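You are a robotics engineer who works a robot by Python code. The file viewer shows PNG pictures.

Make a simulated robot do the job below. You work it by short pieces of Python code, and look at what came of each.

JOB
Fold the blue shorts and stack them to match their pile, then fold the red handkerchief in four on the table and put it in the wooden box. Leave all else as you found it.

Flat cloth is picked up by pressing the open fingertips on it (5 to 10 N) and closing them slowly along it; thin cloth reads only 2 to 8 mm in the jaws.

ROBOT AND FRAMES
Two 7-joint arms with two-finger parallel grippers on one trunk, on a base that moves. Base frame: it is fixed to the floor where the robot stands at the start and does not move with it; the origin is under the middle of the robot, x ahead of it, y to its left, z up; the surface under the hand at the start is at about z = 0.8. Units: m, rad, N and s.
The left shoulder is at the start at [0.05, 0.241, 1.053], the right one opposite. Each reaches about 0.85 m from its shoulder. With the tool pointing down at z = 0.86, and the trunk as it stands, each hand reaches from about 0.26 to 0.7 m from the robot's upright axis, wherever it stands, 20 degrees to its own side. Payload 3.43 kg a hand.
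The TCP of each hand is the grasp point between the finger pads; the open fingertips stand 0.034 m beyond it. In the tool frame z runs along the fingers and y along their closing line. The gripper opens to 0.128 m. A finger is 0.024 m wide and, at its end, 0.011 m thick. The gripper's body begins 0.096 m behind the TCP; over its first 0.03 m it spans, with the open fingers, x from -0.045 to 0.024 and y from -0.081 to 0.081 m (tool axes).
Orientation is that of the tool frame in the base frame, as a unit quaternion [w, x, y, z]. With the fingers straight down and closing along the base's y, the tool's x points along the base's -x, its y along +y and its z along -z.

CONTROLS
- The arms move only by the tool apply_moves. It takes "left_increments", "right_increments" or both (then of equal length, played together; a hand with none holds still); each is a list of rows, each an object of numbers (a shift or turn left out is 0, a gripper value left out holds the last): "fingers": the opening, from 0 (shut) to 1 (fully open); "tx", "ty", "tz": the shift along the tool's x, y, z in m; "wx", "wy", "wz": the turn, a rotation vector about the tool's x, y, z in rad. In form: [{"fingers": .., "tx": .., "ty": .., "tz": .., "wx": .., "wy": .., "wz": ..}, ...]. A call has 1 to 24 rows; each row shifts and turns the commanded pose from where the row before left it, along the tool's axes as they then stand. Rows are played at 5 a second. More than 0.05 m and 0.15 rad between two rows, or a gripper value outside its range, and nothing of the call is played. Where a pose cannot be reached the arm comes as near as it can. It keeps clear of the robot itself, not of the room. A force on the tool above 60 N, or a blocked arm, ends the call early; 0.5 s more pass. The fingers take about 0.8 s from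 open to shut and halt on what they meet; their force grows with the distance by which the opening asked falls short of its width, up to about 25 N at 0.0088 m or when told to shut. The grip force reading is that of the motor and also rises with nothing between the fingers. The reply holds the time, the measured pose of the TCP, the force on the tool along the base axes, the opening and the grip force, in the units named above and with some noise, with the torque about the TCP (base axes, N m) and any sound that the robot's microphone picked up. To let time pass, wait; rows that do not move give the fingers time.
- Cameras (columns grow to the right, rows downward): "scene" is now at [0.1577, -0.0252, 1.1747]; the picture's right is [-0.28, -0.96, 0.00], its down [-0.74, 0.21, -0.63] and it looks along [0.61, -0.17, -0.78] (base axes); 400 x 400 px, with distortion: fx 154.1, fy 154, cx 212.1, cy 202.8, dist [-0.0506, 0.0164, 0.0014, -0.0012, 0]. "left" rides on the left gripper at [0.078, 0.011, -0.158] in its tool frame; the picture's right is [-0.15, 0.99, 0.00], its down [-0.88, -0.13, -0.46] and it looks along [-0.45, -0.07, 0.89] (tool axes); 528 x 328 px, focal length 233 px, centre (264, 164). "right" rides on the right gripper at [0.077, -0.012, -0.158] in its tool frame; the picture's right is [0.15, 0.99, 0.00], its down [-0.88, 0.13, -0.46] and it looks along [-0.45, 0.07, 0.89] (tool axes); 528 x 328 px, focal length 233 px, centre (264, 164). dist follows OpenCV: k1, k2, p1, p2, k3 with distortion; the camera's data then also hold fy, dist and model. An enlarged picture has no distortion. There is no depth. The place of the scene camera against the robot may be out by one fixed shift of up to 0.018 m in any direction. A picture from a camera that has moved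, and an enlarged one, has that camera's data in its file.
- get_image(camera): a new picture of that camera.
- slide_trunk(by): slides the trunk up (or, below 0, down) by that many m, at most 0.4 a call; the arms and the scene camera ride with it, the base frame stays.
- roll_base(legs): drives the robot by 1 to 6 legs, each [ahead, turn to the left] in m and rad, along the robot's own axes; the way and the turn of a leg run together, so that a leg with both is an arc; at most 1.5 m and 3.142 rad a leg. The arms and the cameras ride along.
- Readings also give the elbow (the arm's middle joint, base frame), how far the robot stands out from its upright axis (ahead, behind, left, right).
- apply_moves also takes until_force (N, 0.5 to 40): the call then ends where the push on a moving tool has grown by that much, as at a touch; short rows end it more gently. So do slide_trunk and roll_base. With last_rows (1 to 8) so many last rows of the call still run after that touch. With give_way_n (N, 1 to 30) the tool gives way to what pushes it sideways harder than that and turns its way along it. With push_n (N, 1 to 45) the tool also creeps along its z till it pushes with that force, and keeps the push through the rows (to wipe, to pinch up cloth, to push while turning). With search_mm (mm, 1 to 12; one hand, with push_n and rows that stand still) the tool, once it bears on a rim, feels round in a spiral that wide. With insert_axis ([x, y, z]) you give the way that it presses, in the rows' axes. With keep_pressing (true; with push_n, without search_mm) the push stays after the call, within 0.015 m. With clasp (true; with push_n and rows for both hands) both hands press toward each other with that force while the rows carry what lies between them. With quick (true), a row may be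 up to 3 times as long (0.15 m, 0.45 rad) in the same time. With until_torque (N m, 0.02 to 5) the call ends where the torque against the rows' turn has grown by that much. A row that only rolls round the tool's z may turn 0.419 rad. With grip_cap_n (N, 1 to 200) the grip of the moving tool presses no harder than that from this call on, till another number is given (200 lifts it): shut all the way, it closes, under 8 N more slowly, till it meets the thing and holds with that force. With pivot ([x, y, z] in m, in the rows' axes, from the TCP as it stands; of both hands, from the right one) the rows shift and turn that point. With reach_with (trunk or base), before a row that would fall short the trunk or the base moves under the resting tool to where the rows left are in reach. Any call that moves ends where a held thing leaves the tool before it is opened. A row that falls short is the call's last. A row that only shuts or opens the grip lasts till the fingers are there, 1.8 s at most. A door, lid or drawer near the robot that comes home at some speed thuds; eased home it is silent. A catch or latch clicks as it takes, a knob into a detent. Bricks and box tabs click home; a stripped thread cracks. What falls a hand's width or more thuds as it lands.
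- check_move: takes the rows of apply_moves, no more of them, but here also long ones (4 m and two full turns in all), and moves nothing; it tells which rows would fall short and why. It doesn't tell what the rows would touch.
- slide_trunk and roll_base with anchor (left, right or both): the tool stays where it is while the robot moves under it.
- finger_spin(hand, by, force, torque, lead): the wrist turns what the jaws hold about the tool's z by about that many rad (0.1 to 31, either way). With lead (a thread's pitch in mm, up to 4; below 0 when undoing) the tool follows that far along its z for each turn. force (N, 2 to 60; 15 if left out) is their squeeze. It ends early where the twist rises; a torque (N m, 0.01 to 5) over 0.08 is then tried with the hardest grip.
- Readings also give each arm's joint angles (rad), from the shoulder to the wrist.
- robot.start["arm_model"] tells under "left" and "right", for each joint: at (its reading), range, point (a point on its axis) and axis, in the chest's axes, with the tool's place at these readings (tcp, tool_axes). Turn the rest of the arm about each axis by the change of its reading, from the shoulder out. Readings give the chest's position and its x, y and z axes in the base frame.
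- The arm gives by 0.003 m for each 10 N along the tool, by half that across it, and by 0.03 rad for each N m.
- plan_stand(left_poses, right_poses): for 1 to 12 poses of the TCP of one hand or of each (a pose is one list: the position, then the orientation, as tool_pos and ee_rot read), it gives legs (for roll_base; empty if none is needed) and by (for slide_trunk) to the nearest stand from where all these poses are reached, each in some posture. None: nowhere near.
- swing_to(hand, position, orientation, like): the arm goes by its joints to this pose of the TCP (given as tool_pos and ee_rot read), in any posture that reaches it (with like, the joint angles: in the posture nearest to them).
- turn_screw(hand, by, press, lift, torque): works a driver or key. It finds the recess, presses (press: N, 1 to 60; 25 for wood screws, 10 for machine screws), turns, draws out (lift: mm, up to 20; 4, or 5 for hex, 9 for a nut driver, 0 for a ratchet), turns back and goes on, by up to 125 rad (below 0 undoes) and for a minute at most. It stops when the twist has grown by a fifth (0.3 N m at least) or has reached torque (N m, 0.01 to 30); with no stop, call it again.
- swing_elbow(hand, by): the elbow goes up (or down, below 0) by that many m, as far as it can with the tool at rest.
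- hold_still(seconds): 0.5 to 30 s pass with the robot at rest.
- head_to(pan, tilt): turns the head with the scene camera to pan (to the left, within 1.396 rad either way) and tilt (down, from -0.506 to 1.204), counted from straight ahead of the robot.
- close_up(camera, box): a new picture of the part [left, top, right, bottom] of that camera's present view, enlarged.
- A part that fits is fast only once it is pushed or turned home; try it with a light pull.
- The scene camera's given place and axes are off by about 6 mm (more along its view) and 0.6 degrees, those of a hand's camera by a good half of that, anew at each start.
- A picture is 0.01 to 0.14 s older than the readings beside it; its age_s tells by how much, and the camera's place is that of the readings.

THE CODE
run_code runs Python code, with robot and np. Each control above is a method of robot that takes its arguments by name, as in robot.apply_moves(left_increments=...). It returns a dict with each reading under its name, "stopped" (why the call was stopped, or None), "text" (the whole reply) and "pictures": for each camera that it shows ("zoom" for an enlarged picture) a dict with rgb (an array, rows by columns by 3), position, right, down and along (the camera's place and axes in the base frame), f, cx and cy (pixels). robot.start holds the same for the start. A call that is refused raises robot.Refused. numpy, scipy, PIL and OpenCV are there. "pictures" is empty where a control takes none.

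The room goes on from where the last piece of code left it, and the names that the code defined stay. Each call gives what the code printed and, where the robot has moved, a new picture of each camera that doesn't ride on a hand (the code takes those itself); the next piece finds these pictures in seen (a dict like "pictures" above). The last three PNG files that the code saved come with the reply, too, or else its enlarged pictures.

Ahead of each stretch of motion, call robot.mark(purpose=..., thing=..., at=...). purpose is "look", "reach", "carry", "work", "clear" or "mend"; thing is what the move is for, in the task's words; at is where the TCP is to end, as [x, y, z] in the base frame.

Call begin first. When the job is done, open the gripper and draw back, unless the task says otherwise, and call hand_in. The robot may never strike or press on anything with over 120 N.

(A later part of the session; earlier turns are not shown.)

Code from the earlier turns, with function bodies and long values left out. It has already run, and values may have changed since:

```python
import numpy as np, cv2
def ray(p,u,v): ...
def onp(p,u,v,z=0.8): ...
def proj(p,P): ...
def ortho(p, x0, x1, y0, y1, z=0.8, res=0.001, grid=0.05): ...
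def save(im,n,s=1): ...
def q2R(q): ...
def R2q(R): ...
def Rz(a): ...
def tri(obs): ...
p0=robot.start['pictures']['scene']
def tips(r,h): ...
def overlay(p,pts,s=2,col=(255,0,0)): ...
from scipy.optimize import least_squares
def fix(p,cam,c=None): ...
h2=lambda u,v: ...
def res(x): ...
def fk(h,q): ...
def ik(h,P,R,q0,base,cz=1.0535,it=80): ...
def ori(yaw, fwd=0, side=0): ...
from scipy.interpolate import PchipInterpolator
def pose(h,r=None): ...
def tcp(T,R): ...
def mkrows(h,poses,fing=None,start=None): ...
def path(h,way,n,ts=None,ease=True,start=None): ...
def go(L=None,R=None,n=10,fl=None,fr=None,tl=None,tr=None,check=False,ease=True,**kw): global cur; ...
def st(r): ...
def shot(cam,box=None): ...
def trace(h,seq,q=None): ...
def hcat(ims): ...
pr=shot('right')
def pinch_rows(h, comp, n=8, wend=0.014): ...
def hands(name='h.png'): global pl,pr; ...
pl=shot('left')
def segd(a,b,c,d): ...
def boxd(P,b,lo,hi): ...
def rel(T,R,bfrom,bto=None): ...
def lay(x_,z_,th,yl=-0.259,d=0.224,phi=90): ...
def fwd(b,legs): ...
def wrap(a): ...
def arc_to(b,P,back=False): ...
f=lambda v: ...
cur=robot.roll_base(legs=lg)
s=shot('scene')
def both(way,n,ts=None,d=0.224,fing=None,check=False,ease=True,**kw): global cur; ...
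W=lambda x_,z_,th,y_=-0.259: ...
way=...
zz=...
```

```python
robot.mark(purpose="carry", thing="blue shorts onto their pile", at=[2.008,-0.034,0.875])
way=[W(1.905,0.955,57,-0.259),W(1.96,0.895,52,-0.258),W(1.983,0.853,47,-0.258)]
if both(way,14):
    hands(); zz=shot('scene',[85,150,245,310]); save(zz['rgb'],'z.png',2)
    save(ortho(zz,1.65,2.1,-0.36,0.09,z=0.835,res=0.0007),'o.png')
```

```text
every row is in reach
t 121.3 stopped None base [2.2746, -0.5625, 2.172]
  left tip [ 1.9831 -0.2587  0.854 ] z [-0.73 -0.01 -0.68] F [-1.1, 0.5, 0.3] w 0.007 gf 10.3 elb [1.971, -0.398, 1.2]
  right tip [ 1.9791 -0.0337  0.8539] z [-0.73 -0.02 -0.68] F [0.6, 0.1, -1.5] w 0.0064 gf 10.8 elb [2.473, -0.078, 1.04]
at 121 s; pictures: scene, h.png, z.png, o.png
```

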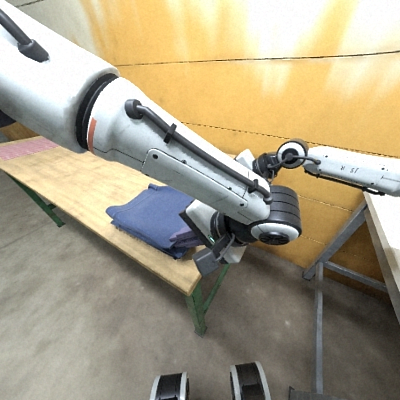

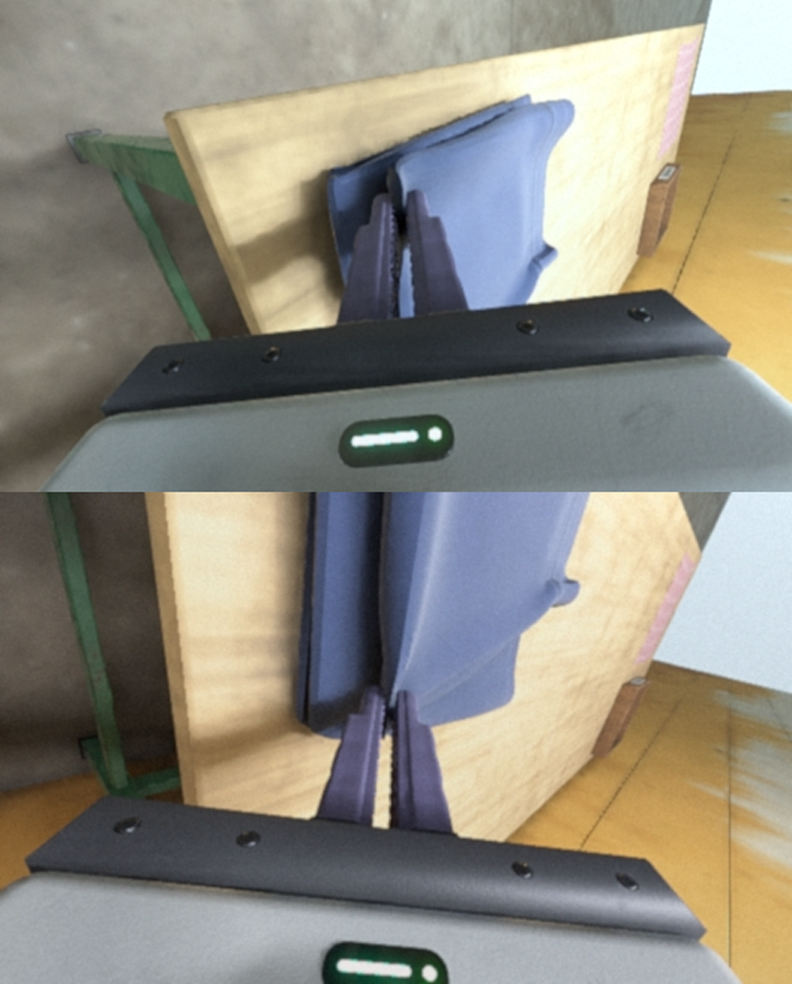

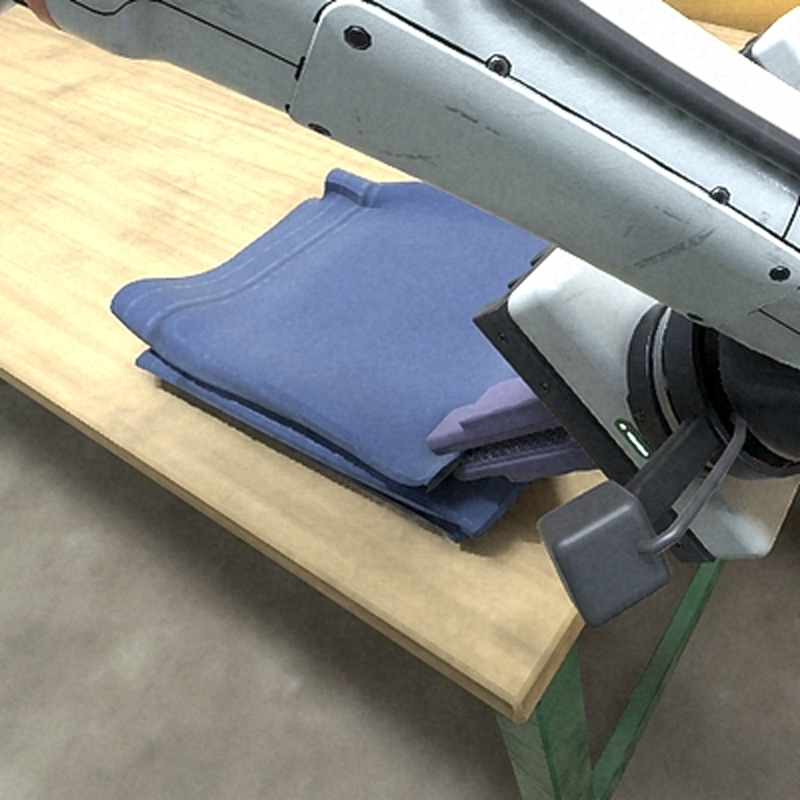

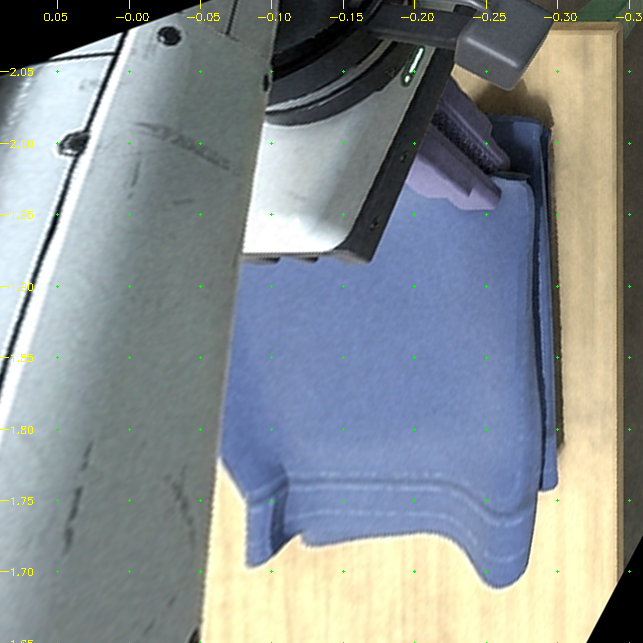

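```python
way=[W(2.001,0.849,46,-0.261)]
if both(way,4):
    robot.mark(purpose="clear", thing="blue shorts on the pile", at=[2.07,-0.03,0.93])
    way=[W(2.001,0.851,46,-0.261),W(2.003,0.853,46,-0.261),W(2.035,0.868,38,-0.259),W(2.05,0.91,26,-0.25)]
    ok=both(way,11,ts=[0,0.12,0.26,0.62,1],fing=[0.12,0.18]+[0.2]*9,ease=False)
    hands(); zz=shot('scene',[85,150,245,310]); save(zz['rgb'],'z.png',2)
    save(ortho(zz,1.65,2.1,-0.36,0.09,z=0.835,res=0.0007),'o.png')
```

```text
every row is in reach
t 122.5 stopped None base [2.2746, -0.5625, 2.172]
  left tip [ 2.0012 -0.2611  0.8489] z [-0.72 -0.02 -0.69] F [-2.3, 1.0, -0.7] w 0.007 gf 10.8 elb [1.979, -0.393, 1.194]
  right tip [ 1.9971 -0.0366  0.8494] z [-0.72 -0.01 -0.69] F [-0.2, 0.6, -2.2] w 0.0064 gf 9.8 elb [2.49, -0.08, 1.04]
every row is in reach
t 125.2 stopped None base [2.2746, -0.5625, 2.172]
  left tip [ 2.0503 -0.2501  0.9098] z [-0.44 -0.01 -0.9 ] F [0.3, 0.5, -1.0] w 0.0261 gf 0.1 elb [1.933, -0.424, 1.219]
  right tip [ 2.0463 -0.0267  0.9105] z [-0.43 -0.01 -0.9 ] F [-0.2, 0.7, -1.5] w 0.0252 gf 0.1 elb [2.454, -0.08, 1.102]
at 125 s; pictures: scene, h.png, z.png, o.png
```

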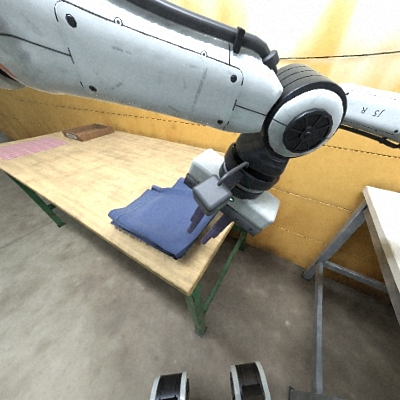

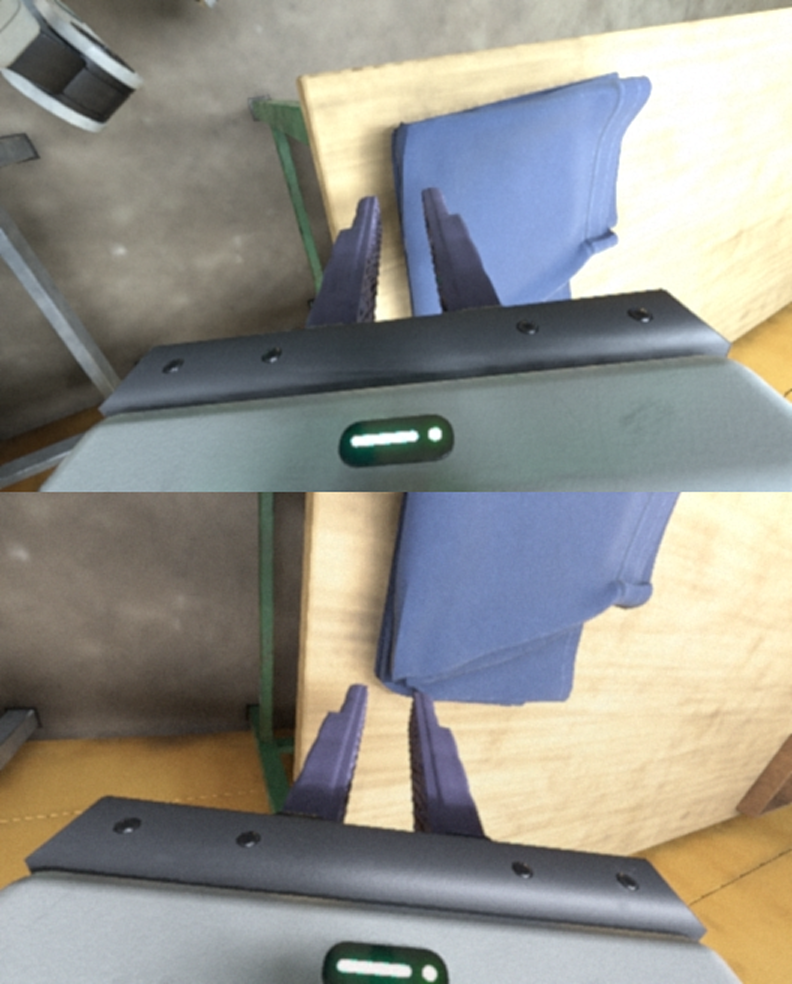

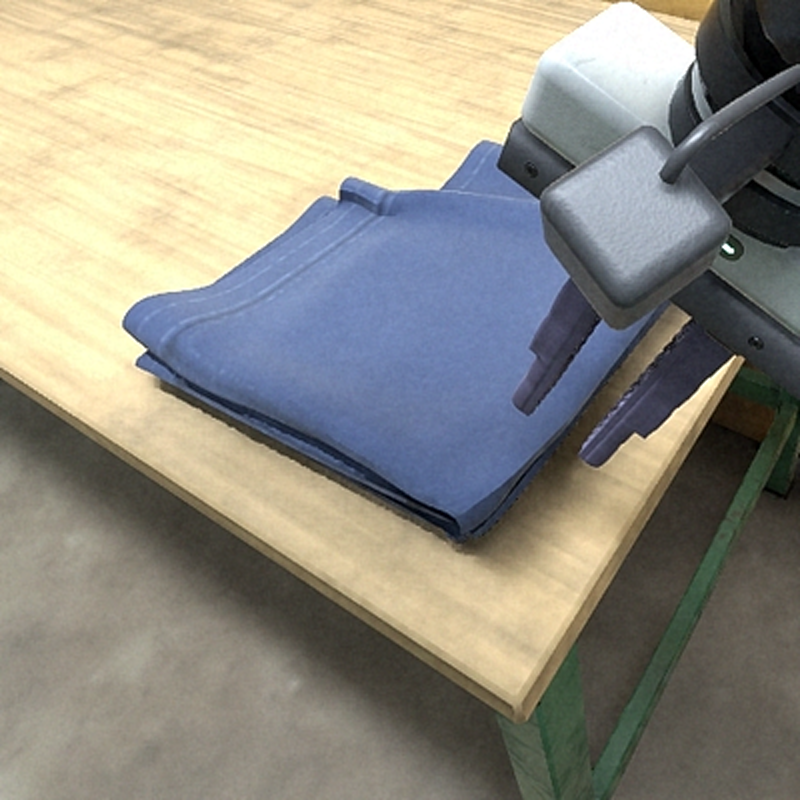

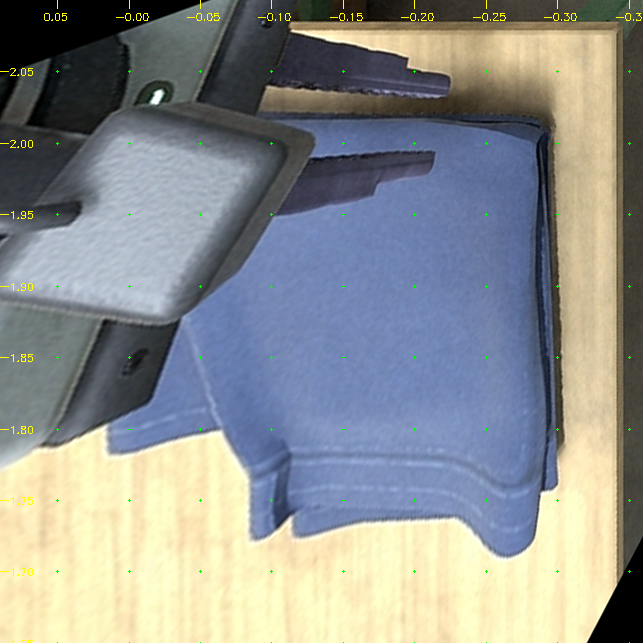

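```python
za_=shot('scene',[130,165,190,215]); zb_=shot('right',[370,30,470,110]); zc_=shot('left',[360,120,440,190])
save(za_['rgb'],'a.png',2); save(zb_['rgb'],'b.png',1.5); save(zc_['rgb'],'c.png',1.5)
```

```text
at 125 s; pictures: a.png, b.png, c.png
```

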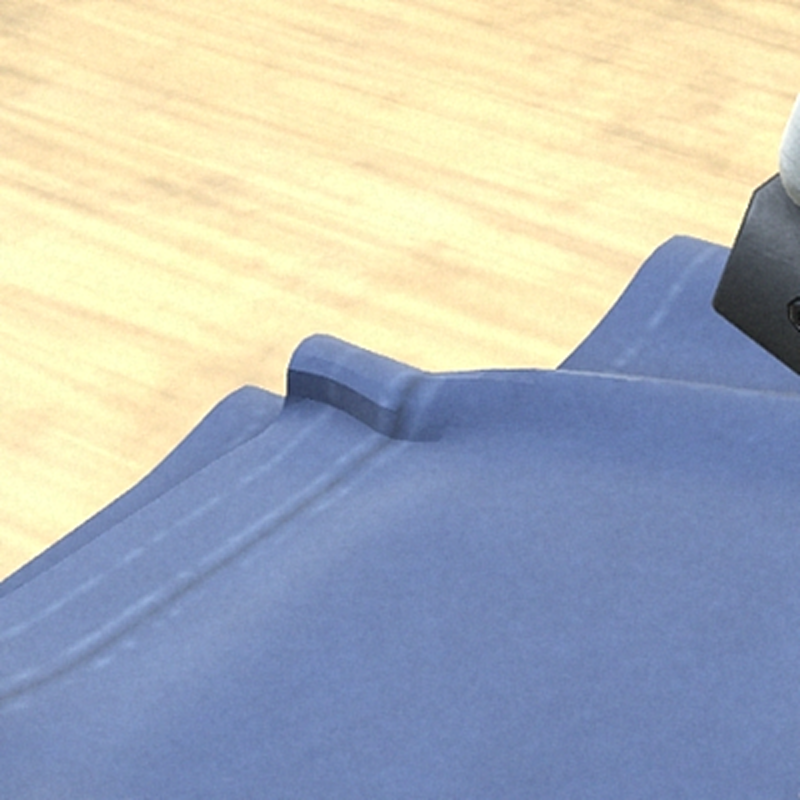

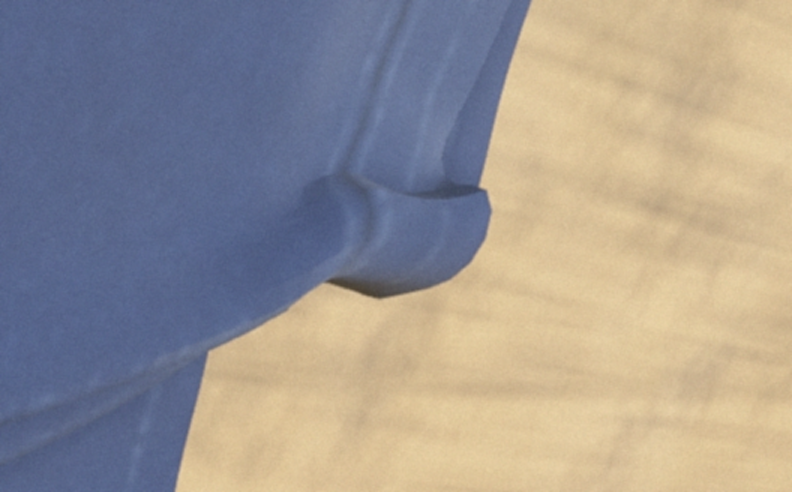

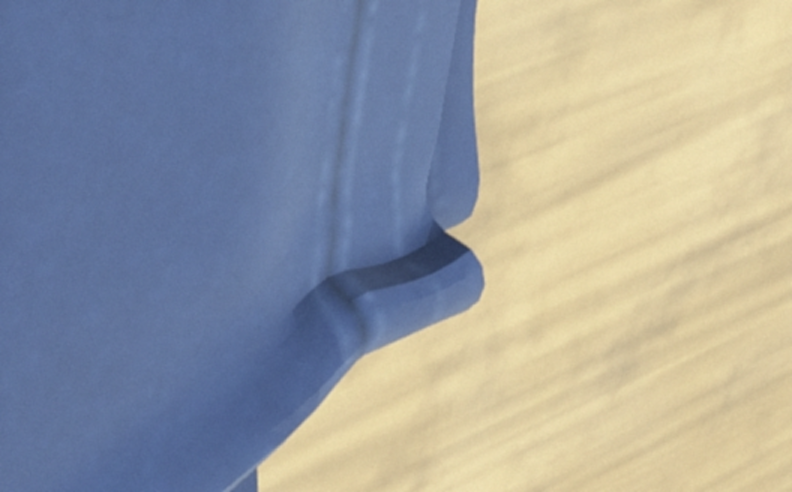

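```python
def rf(ah,lf,z,yaw=0,fwd_=0,side=0,b=None):
    b=b or cur['robot x, y, heading']
    return Rz(b[2])@np.array([ah,lf,z])+[b[0],b[1],0], ori(np.degrees(b[2])+yaw,fwd_,side)
robot.mark(purpose="clear", thing="blue shorts on the pile", at=[1.85,-0.33,1.0])
Lw=[rf(0.42,0.10,0.955,-55,0,14),rf(0.46,0.27,0.97,-90)]; Rw=[rf(0.47,-0.10,0.97,-90)]
go(Lw,Rw,n=13,fl=0.04/0.128,fr=0.04/0.128,check=True)
go(Lw,Rw,n=13,fl=0.04/0.128,fr=0.04/0.128)
robot.mark(purpose="reach", thing="red handkerchief", at=[0.55,-0.12,0.88])
b=cur['robot x, y, heading']; lg=[[-0.12,0.0],[-0.12,1.04]]
print(fwd(b,lg))
cur=robot.roll_base(legs=lg); st(cur)
zz=shot('scene',[280,150,400,270]); save(zz['rgb'],'z.png',2)
```

```text
every row is in reach
t 128.4 stopped None base [2.2746, -0.5625, 2.172]
  left tip [ 1.7912 -0.337   0.9691] z [ 0.01  0.   -1.  ] F [0.6, 0.8, 0.4] w 0.0409 gf 0.0 elb [1.753, -0.622, 1.149]
  right tip [ 2.0904 -0.1178  0.9696] z [-0. -0. -1.] F [0.5, 0.9, -0.1] w 0.0403 gf 0.1 elb [2.387, -0.111, 1.185]
[ 2.4457 -0.7113  3.212 ]
t 132.4 stopped None base [2.4434, -0.714, -3.051]
  left tip [ 2.0075 -1.0191  0.9693] z [ 0.  0. -1.] F [-0.5, 0.8, 0.1] w 0.0409 gf 0.0 elb [2.237, -1.193, 1.149]
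  right tip [ 1.9635 -0.6505  0.9698] z [-0. -0. -1.] F [-0.1, 0.1, -0.2] w 0.0403 gf 0.1 elb [2.103, -0.389, 1.185]
at 132 s; pictures: scene, z.png
```

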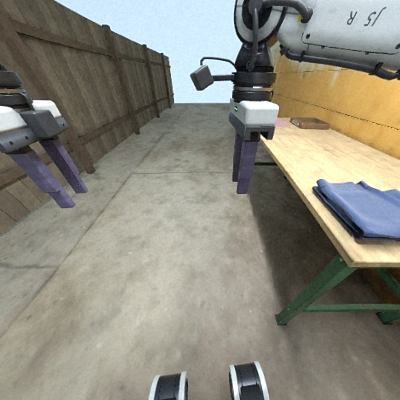

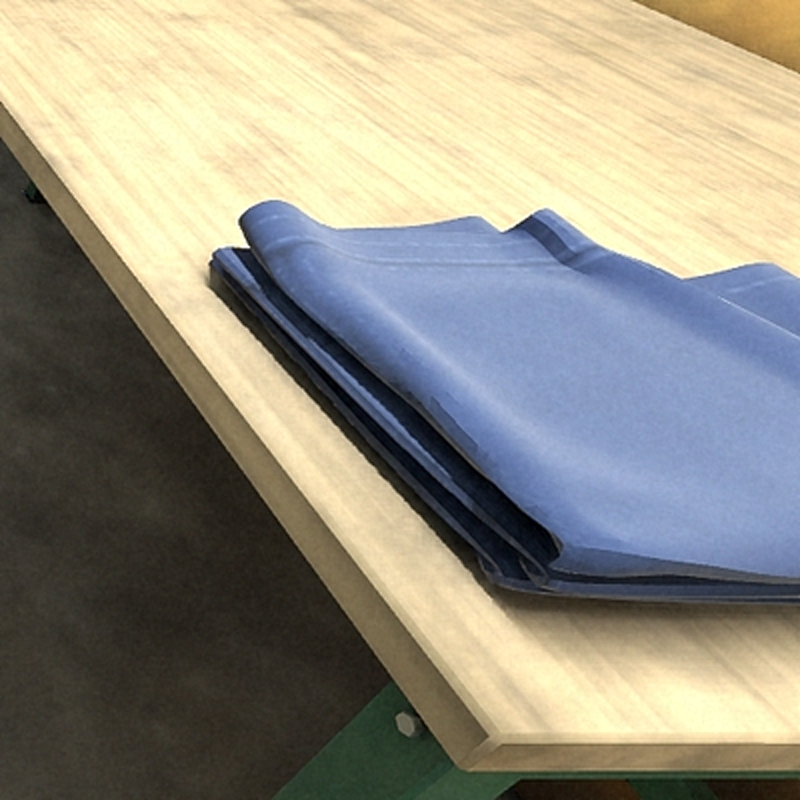

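```python
cur=robot.roll_base(legs=[[1.45,0.0]]); st(cur)
BH=(0.67,-0.675,np.pi/2)
b=cur['robot x, y, heading']; t1=wrap(BH[2]-b[2])
f=lambda v:(fwd(b,[[v[0],0],[v[1],t1]])[:2]-BH[:2])
v=least_squares(f,[0.1,0.2]).x; lg=[[float(v[0]),0.0],[float(v[1]),float(t1)]]; print(lg)
if 0<v[1]<0.5 and abs(v[0])<0.4:
    cur=robot.roll_base(legs=lg); st(cur)
    s=shot('scene'); save(s['rgb'],'a.png',2)
    zh=shot('scene',[90,110,260,280])
    save(ortho(zh,0.25,0.9,-0.38,0.48,z=0.80,res=0.001),'o.png'); hands()
```

```text
t 139.4 stopped None base [1.0017, -0.8636, -3.022]
  left tip [ 0.5731 -1.1824  0.9691] z [ 0.  0. -1.] F [-0.1, -0.4, -0.9] w 0.0409 gf 0.0 elb [0.8069, -1.35, 1.149]
  right tip [ 0.5199 -0.8147  0.9696] z [ 0. -0. -1.] F [0.8, 0.0, -1.2] w 0.0403 gf 0.1 elb [0.653, -0.55, 1.185]
[[0.10562718033961033, 0.0], [0.3425566613874995, -1.6903889803846894]]
t 144.7 stopped None base [0.6669, -0.6735, 1.573]
  left tip [ 0.3974 -0.2138  0.9692] z [ 0.01 -0.   -1.  ] F [1.2, 0.2, 1.1] w 0.0409 gf 0.0 elb [0.205, -0.427, 1.149]
  right tip [ 0.7691 -0.2021  0.97  ] z [-0.  0. -1.] F [0.0, 0.1, -0.3] w 0.0403 gf 0.0 elb [1.017, -0.364, 1.185]
at 145 s; pictures: scene, a.png, o.png, h.png
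```

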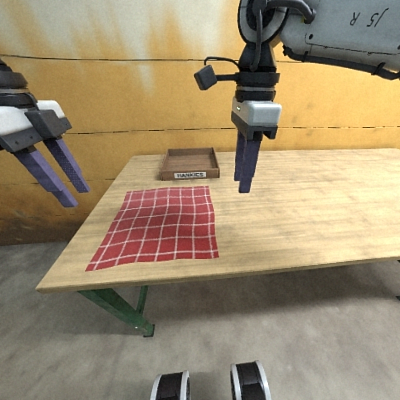

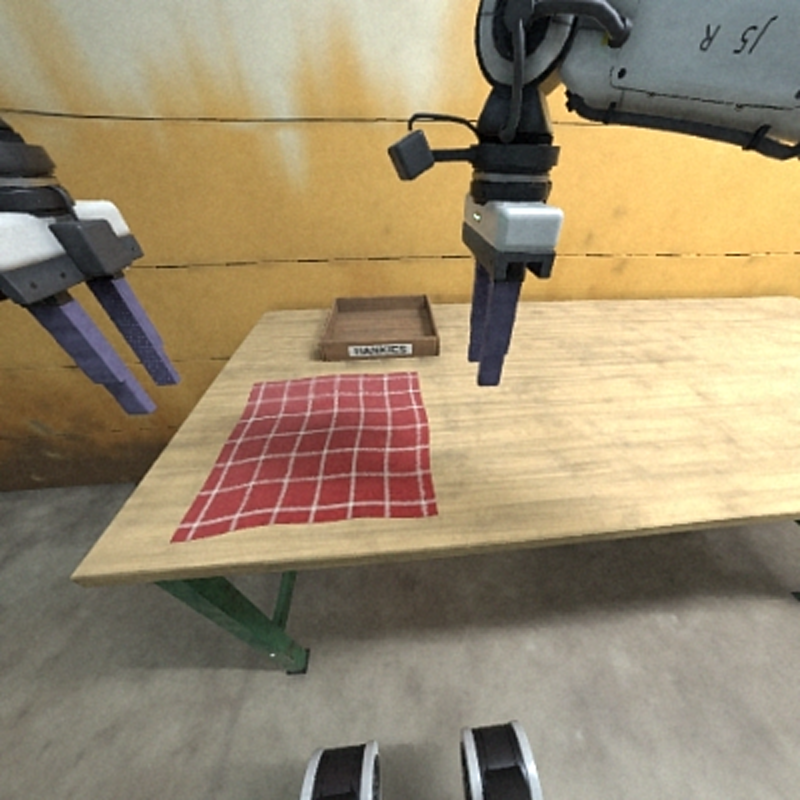

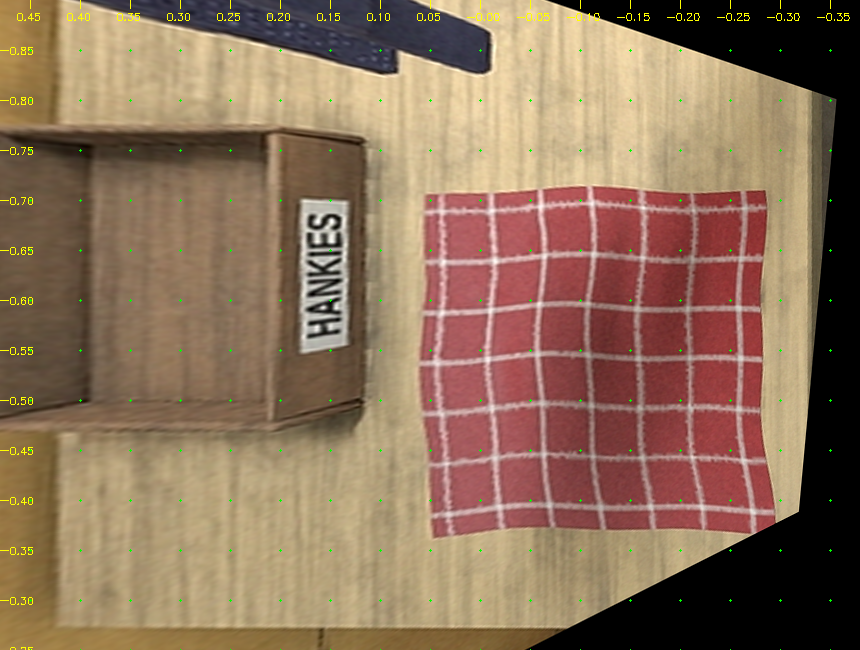

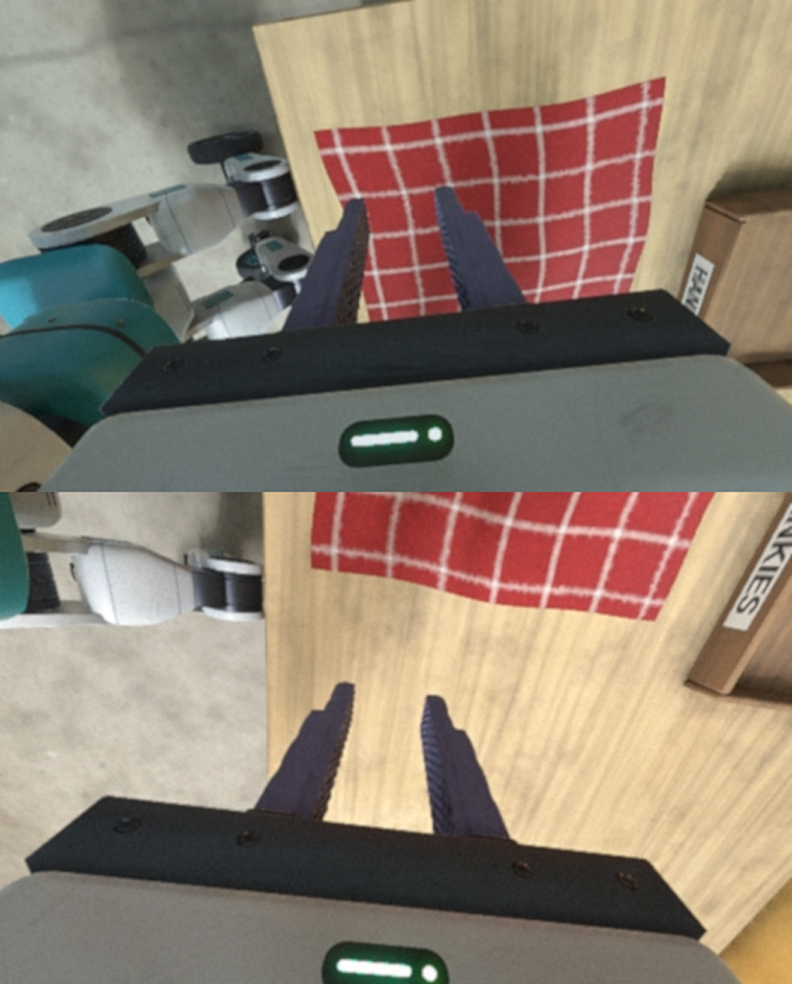

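```python
S=1.5
print('NL',onp(pl,314/S,131/S,0.801),onp(s,170/2,542/2,0.801))
print('FL',onp(pl,665/S,77/S,0.801),onp(s,253/2,383/2,0.801))
print('NR',onp(pr,311/S,(568-492)/S,0.801),onp(s,438/2,515/2,0.801))
print('FR',onp(pr,655/S,(620-492)/S,0.801),onp(s,417/2,372/2,0.801))
print('midL',onp(pl,486/S,112/S,0.801),'midR',onp(pr,493/S,(603-492)/S,0.801))
zb=shot('scene',[150,135,230,195]); save(zb['rgb'],'z.png',2)
fp0=fix(p0,'scene')
save(hcat([ortho(pl,0.3,0.8,-0.33,0.17,z=0.801,res=0.001),ortho(pr,0.3,0.8,-0.33,0.17,z=0.801,res=0.001)]),'o.png')
```

```text
NL [ 0.3685 -0.2949  0.801 ] [ 0.3681 -0.2953  0.801 ]
FL [0.3664 0.0417 0.801 ] [0.3627 0.0447 0.801 ]
NR [ 0.7121 -0.2865  0.801 ] [ 0.71   -0.2862  0.801 ]
FR [0.7071 0.051  0.801 ] [0.7067 0.0516 0.801 ]
midL [ 0.3743 -0.1242  0.801 ] midR [ 0.7161 -0.1115  0.801 ]
at 145 s; pictures: z.png, o.png
```

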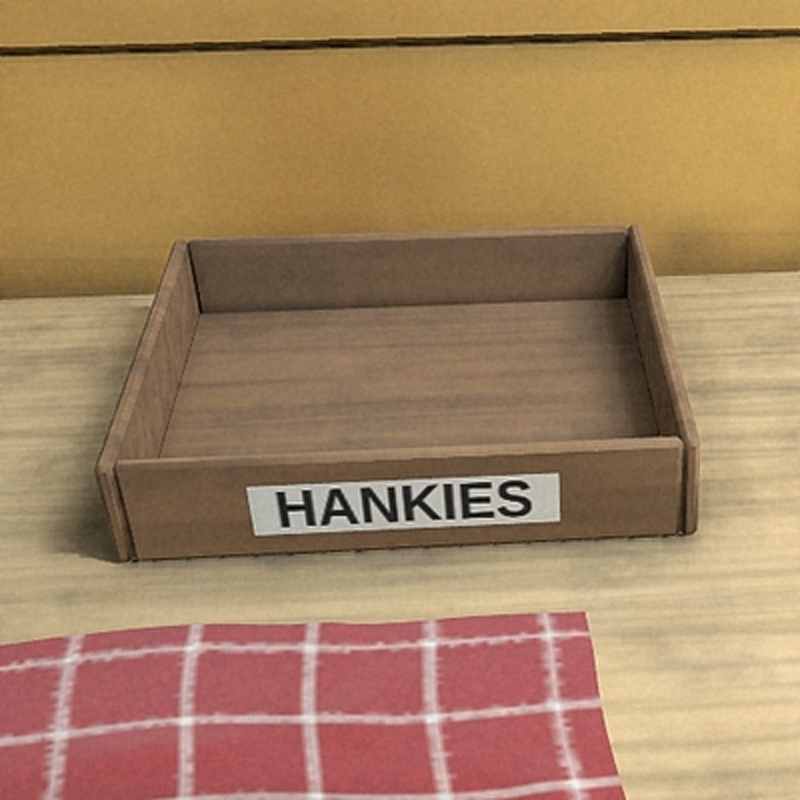

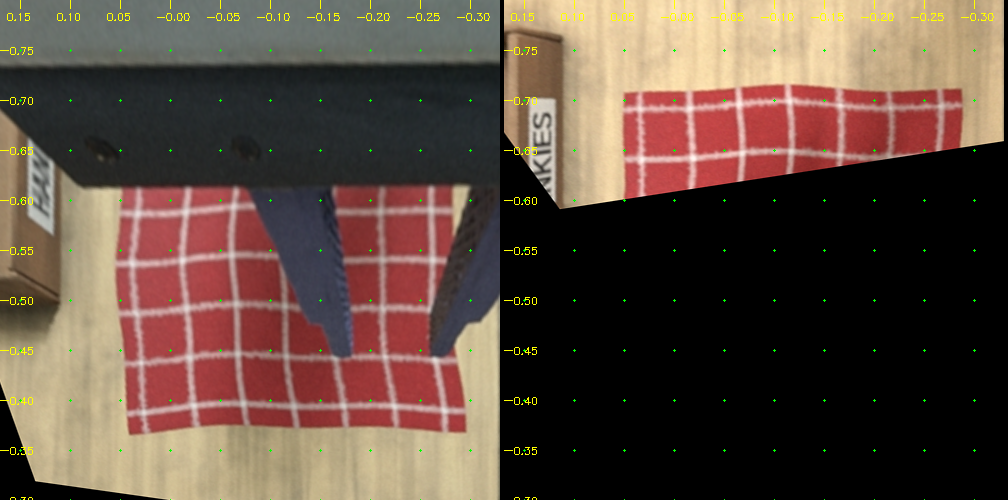

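```python
a=onp(zb,122/2,560/2,0.80); b_=onp(zb,694/2,533/2,0.80); print('near bottom',a,b_)
for zt in (0.845,0.85,0.855): print(zt,onp(zb,98/2,466/2,zt),onp(zb,698/2,441/2,zt),onp(zb,176/2,241/2,zt),onp(zb,636/2,226/2,zt))
print('floor far',onp(zb,201/2,312/2,0.807),onp(zb,627/2,298/2,0.807))
def pair(c,phi,th,d,vl=0,vr=0):
    e=Rz(np.radians(phi))[:,0]; c=np.array(c,float)
    return (c-e*d/2,ori(phi,vl,th)),(c+e*d/2,ori(phi,-vr,th))
def chk(keys,b=None):
    if b is not None: keys=[(rel(*k[0],b),rel(*k[1],b)) for k in keys]
    print(robot.check_move(left_increments=mkrows('left',[k[0] for k in keys]),right_increments=mkrows('right',[k[1] for k in keys]))['text'][:600])
d1=0.303
print('fold1'); chk([pair((0.5445,-0.12,0.803),1.5,0,d1),pair((0.60,-0.07,0.92),1,25,d1),pair((0.70,-0.02,0.965),0,42,d1),pair((0.70,-0.10,0.938),0,42,d1),pair((0.70,-0.228,0.817),0,40,d1),pair((0.70,-0.26,0.85),0,30,d1)])
for vl,vr in ((25,5),(30,5),(35,0)):
    print('fold2',vl,vr); chk([pair((0.70,-0.16,0.86),45,0,0.28,10,0),pair((0.70,-0.16,0.85),90,0,0.128,vl,vr),pair((0.70,-0.16,0.806),90,0,0.128,vl,vr),pair((0.70,-0.16,0.96),90,0,0.128,vl,vr),pair((0.68,-0.09,0.965),45,20,0.128,vl,vr),pair((0.66,-0.02,0.965),0,40,0.128,vl,vr),pair((0.66,-0.22,0.82),0,40,0.128,vl,vr)])
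for yb in (-0.53,-0.545):
  for ys in (0.38,0.36,0.34):
    print('box',yb,ys); chk([pair((0.63,0.1,1.0),0,50,0.128,15,15),pair((0.63,ys,0.97),0,80,0.128,15,15),pair((0.63,0.19,0.84),0,45,0.128,15,15)],(0.667,yb,np.pi/2))
```

```text
near bottom [0.4973 0.1155 0.8   ] [0.7625 0.1146 0.8   ]
0.845 [0.4953 0.1219 0.845 ] [0.7636 0.1202 0.845 ] [0.4953 0.3854 0.845 ] [0.7612 0.3839 0.845 ]
0.85 [0.4979 0.1125 0.85  ] [0.7622 0.1109 0.85  ] [0.498  0.3721 0.85  ] [0.7599 0.3706 0.85  ]
0.855 [0.5006 0.1032 0.855 ] [0.7609 0.1016 0.855 ] [0.5007 0.3588 0.855 ] [0.7586 0.3573 0.855 ]
floor far [0.5041 0.374  0.807 ] [0.7548 0.3709 0.807 ]
fold1
every row is in reach
fold2 25 5
every row is in reach
fold2 30 5
every row is in reach
fold2 35 0
every row is in reach
box -0.53 0.38
right hand would fall short: row 2 (row 2: the arm is stretched; short by 0.012 m and 0.017 rad; another posture of the arm reaches the last pose; with reach_with the robot looks for a place from which the rows are in reach)
box -0.53 0.36
every row is in reach
box -0.53 0.34
every row is in reach
box -0.545 0.38
left hand would fall short: row 2 (row 2: the arm is stretched; short by 0.019 m and 0.035 rad; another posture of the arm reaches the last pose; with reach_with the robot looks for a place from which the rows are in reach)
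right hand would fall short: row 2 (row 2: the arm is stretched; short by 0.029 m and 0.052 rad; another posture of the arm reaches the last pose; with reach_with the robot looks for a place from which the rows are in reach)
box -0.545 0.36
right hand would fall short: row 2 (row 2: the arm is stretched; short by 0.007 m and 0.017 rad; another posture of the arm reaches the last pose; with reach_with the robot looks for a place from which the rows are in reach)
box -0.545 0.34
every row is in reach
at 145 s; pictures: scene
```

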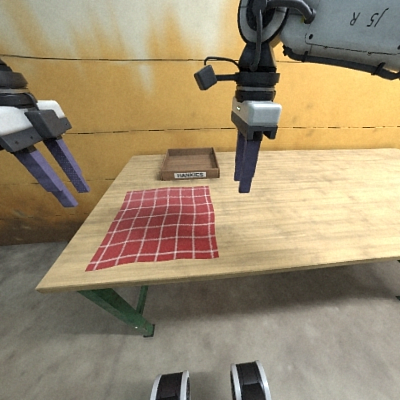

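```python
robot.mark(purpose="reach", thing="red handkerchief, middle line", at=[0.696,-0.116,0.836])
Lw=[((0.394,-0.135,0.86),ori(1)),((0.393,-0.124,0.807),ori(1.5))]; Rw=[((0.703,-0.125,0.86),ori(1)),((0.696,-0.116,0.807),ori(1.5))]
go(Lw,Rw,n=10)
cur=robot.apply_moves(left_increments=[{}]*5,right_increments=[{}]*5,push_n=7); st(cur)
hands('h0.png')
cur=robot.apply_moves(left_increments=pinch_rows('left',0,n=7,wend=0.013),right_increments=pinch_rows('right',0,n=7,wend=0.013),push_n=7); st(cur)
hands()
```

```text
t 147.1 stopped None base [0.6669, -0.6733, 1.573]
  left tip [ 0.3935 -0.1238  0.8066] z [-0.   -0.01 -1.  ] F [1.7, 0.2, 0.8] w 0.0409 gf 0.0 elb [0.237, -0.379, 1.083]
  right tip [ 0.6967 -0.1163  0.8061] z [ 0.01  0.   -1.  ] F [-0.1, 0.4, 0.7] w 0.0403 gf 0.0 elb [0.92, -0.315, 1.097]
t 148.7 stopped None base [0.6669, -0.6733, 1.573]
  left tip [ 0.394  -0.1235  0.8025] z [-0.    0.01 -1.  ] F [1.7, 0.6, 6.2] w 0.0403 gf 0.0 elb [0.236, -0.379, 1.081]
  right tip [ 0.6967 -0.1163  0.8012] z [ 0.  0. -1.] F [0.9, -0.5, 8.6] w 0.0403 gf 0.0 elb [0.919, -0.315, 1.094]
t 158.5 stopped None base [0.6669, -0.6734, 1.573]
  left tip [ 0.3939 -0.1237  0.8024] z [-0.  0. -1.] F [2.1, -0.6, 7.8] w 0.0023 gf 7.0 elb [0.236, -0.379, 1.08]
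  right tip [ 0.696  -0.1161  0.8012] z [-0.  0. -1.] F [0.9, 0.0, 6.6] w 0.002 gf 25.2 elb [0.92, -0.315, 1.093]
at 159 s; pictures: scene, h0.png, h.png
```

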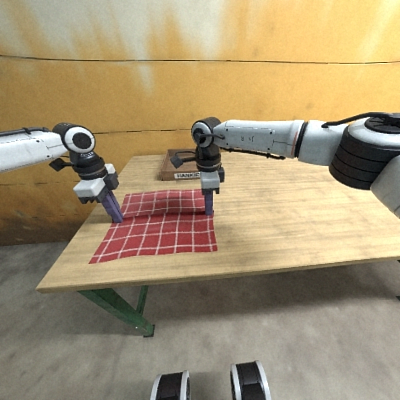

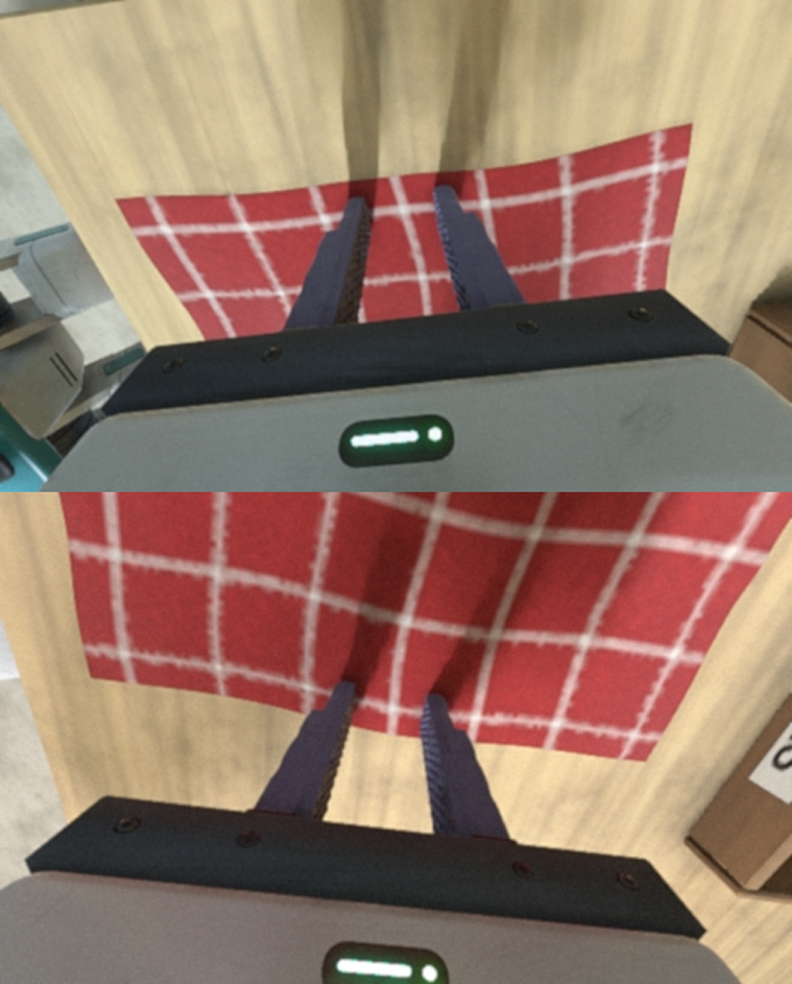

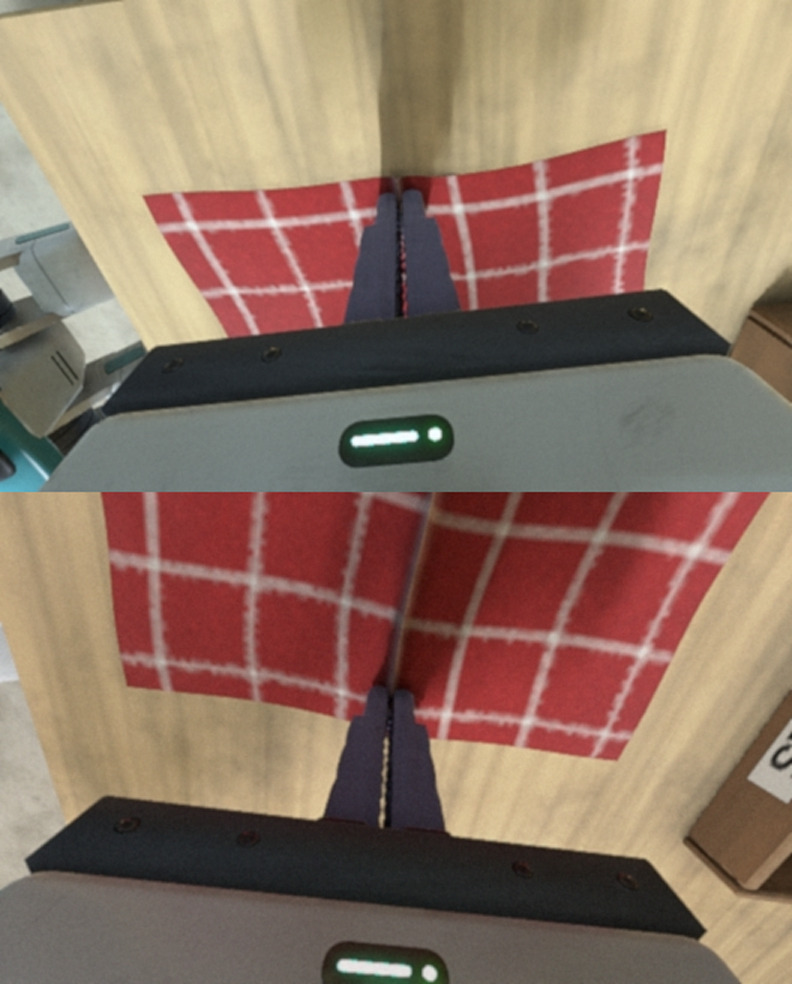

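```python
def pmove(keys,n,d,vl=0,vr=0,ts=None,fing=None,ease=True,check=False,**kw):
    # keys: [x,y,z,phi,theta], the first is the present state
    global cur
    K=np.array(keys,float)
    if ts is None:
        dd=np.linalg.norm(np.diff(K[:,:3],axis=0),axis=1)+0.12*np.radians(np.abs(np.diff(K[:,3]))+np.abs(np.diff(K[:,4])))+1e-6
        ts=np.r_[0,np.cumsum(dd)]/dd.sum()
    ts=np.array(ts,float); ts[-1]=1
    s_=np.arange(1,n+1)/n
    if ease: s_=np.clip(0.5*s_+0.5*(3*s_*s_-2*s_**3),0,1)
    Q=PchipInterpolator(ts,K)(s_)
    P=[pair(q[:3],q[3],q[4],d,vl,vr) for q in Q]
    a=dict(left_increments=mkrows('left',[p_[0] for p_ in P],fing),right_increments=mkrows('right',[p_[1] for p_ in P],fing))
    t=robot.check_move(**a)['text']; print(t)
    if 'every row' in t and not check:
        cur=robot.apply_moves(**a,**kw); st(cur); return True
robot.mark(purpose="work", thing="red handkerchief, first fold", at=[0.83,-0.04,0.99])
d1=0.302
if pmove([[0.545,-0.12,0.802,1.5,0],[0.548,-0.112,0.87,1.5,8],[0.565,-0.085,0.95,1.2,24],[0.68,-0.015,0.975,0,42]],20,d1,fing=[0]*20):
    hands(); zz=shot('scene',[100,80,280,260]); save(zz['rgb'],'z.png',2)
```

```text
every row is in reach
t 163.0 stopped None base [0.6668, -0.6733, 1.573]
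  left tip [ 0.5275 -0.0142  0.9699] z [ 0.    0.67 -0.74] F [0.5, -1.0, -0.2] w 0.0023 gf 6.5 elb [0.28, -0.361, 1.134]
  right tip [ 0.8306 -0.014   0.9706] z [ 0.    0.66 -0.75] F [0.1, -1.5, -0.9] w 0.002 gf 24.9 elb [1.066, -0.38, 1.165]
at 164 s; pictures: scene, h.png, z.png
```

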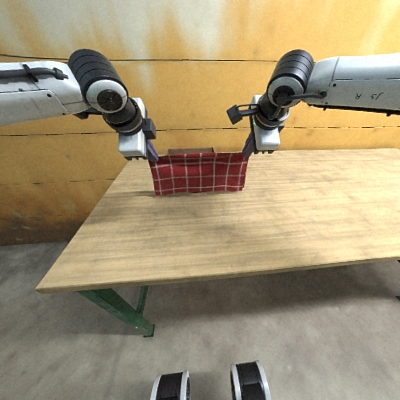

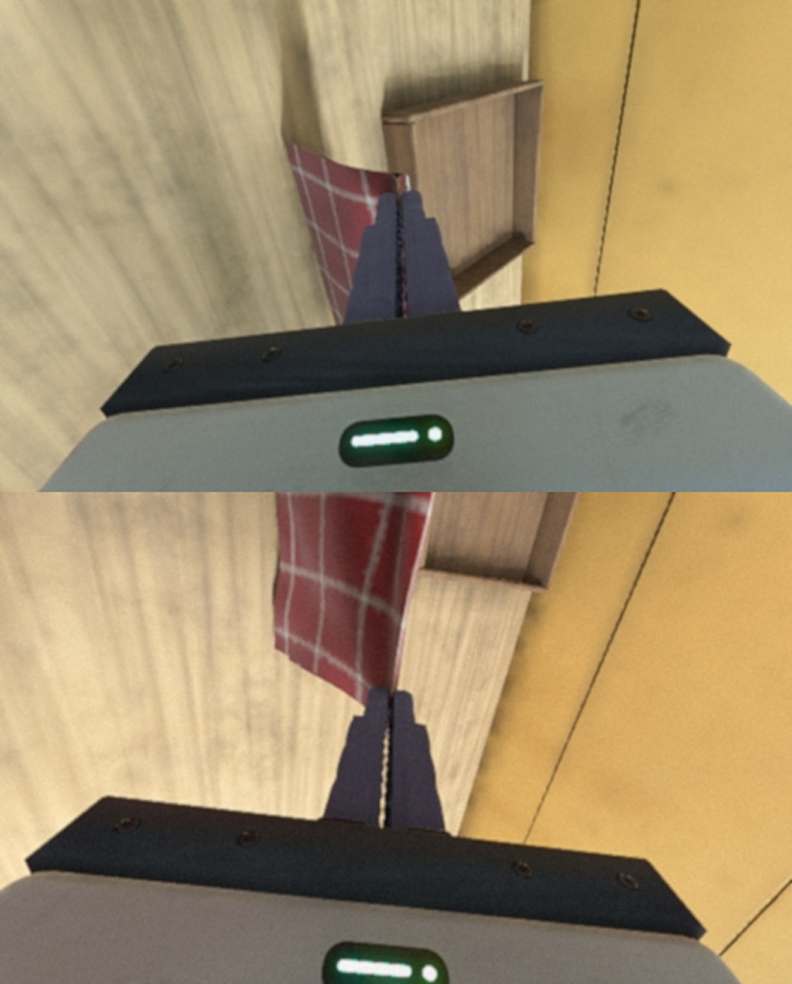

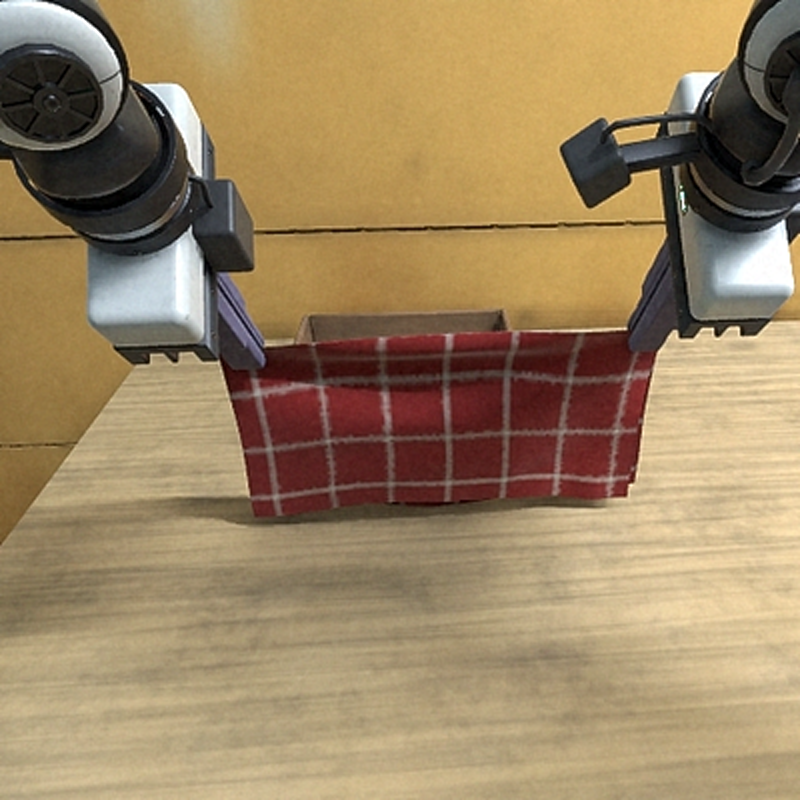

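```python
print(tri([(zz,253/2,517/2),(pl,287/1.5,143/1.5)]),tri([(zz,628/2,497/2),(pr,275/1.5,(648-492)/1.5)]))
robot.mark(purpose="work", thing="red handkerchief, first fold", at=[0.83,-0.25,0.843])
if pmove([[0.679,-0.014,0.970,0,42],[0.68,-0.035,0.942,0,42],[0.68,-0.115,0.928,0,42],[0.68,-0.19,0.865,0,42],[0.68,-0.228,0.819,0,42]],20,d1):
    hands(); zz=shot('scene',[100,130,290,320]); save(zz['rgb'],'z.png',2)
```

```text
(array([ 0.4963, -0.0039,  0.8107]), [array([ 1.5, -1.3]), array([-2.3, -1.7])]) (array([ 0.8399, -0.0121,  0.8133]), [array([ 0.4, -0. ]), array([ 0. , -0.5])])
every row is in reach
t 168.1 stopped None base [0.6669, -0.6733, 1.573]
  left tip [ 0.5289 -0.2285  0.82  ] z [-0.01  0.67 -0.75] F [-0.2, 1.3, 0.8] w 0.0023 gf 6.7 elb [0.237, -0.378, 1.081]
  right tip [ 0.8305 -0.2278  0.8181] z [-0.    0.67 -0.74] F [-0.4, -0.8, 0.1] w 0.002 gf 25.0 elb [1.116, -0.401, 1.112]
at 168 s; pictures: scene, h.png, z.png
```

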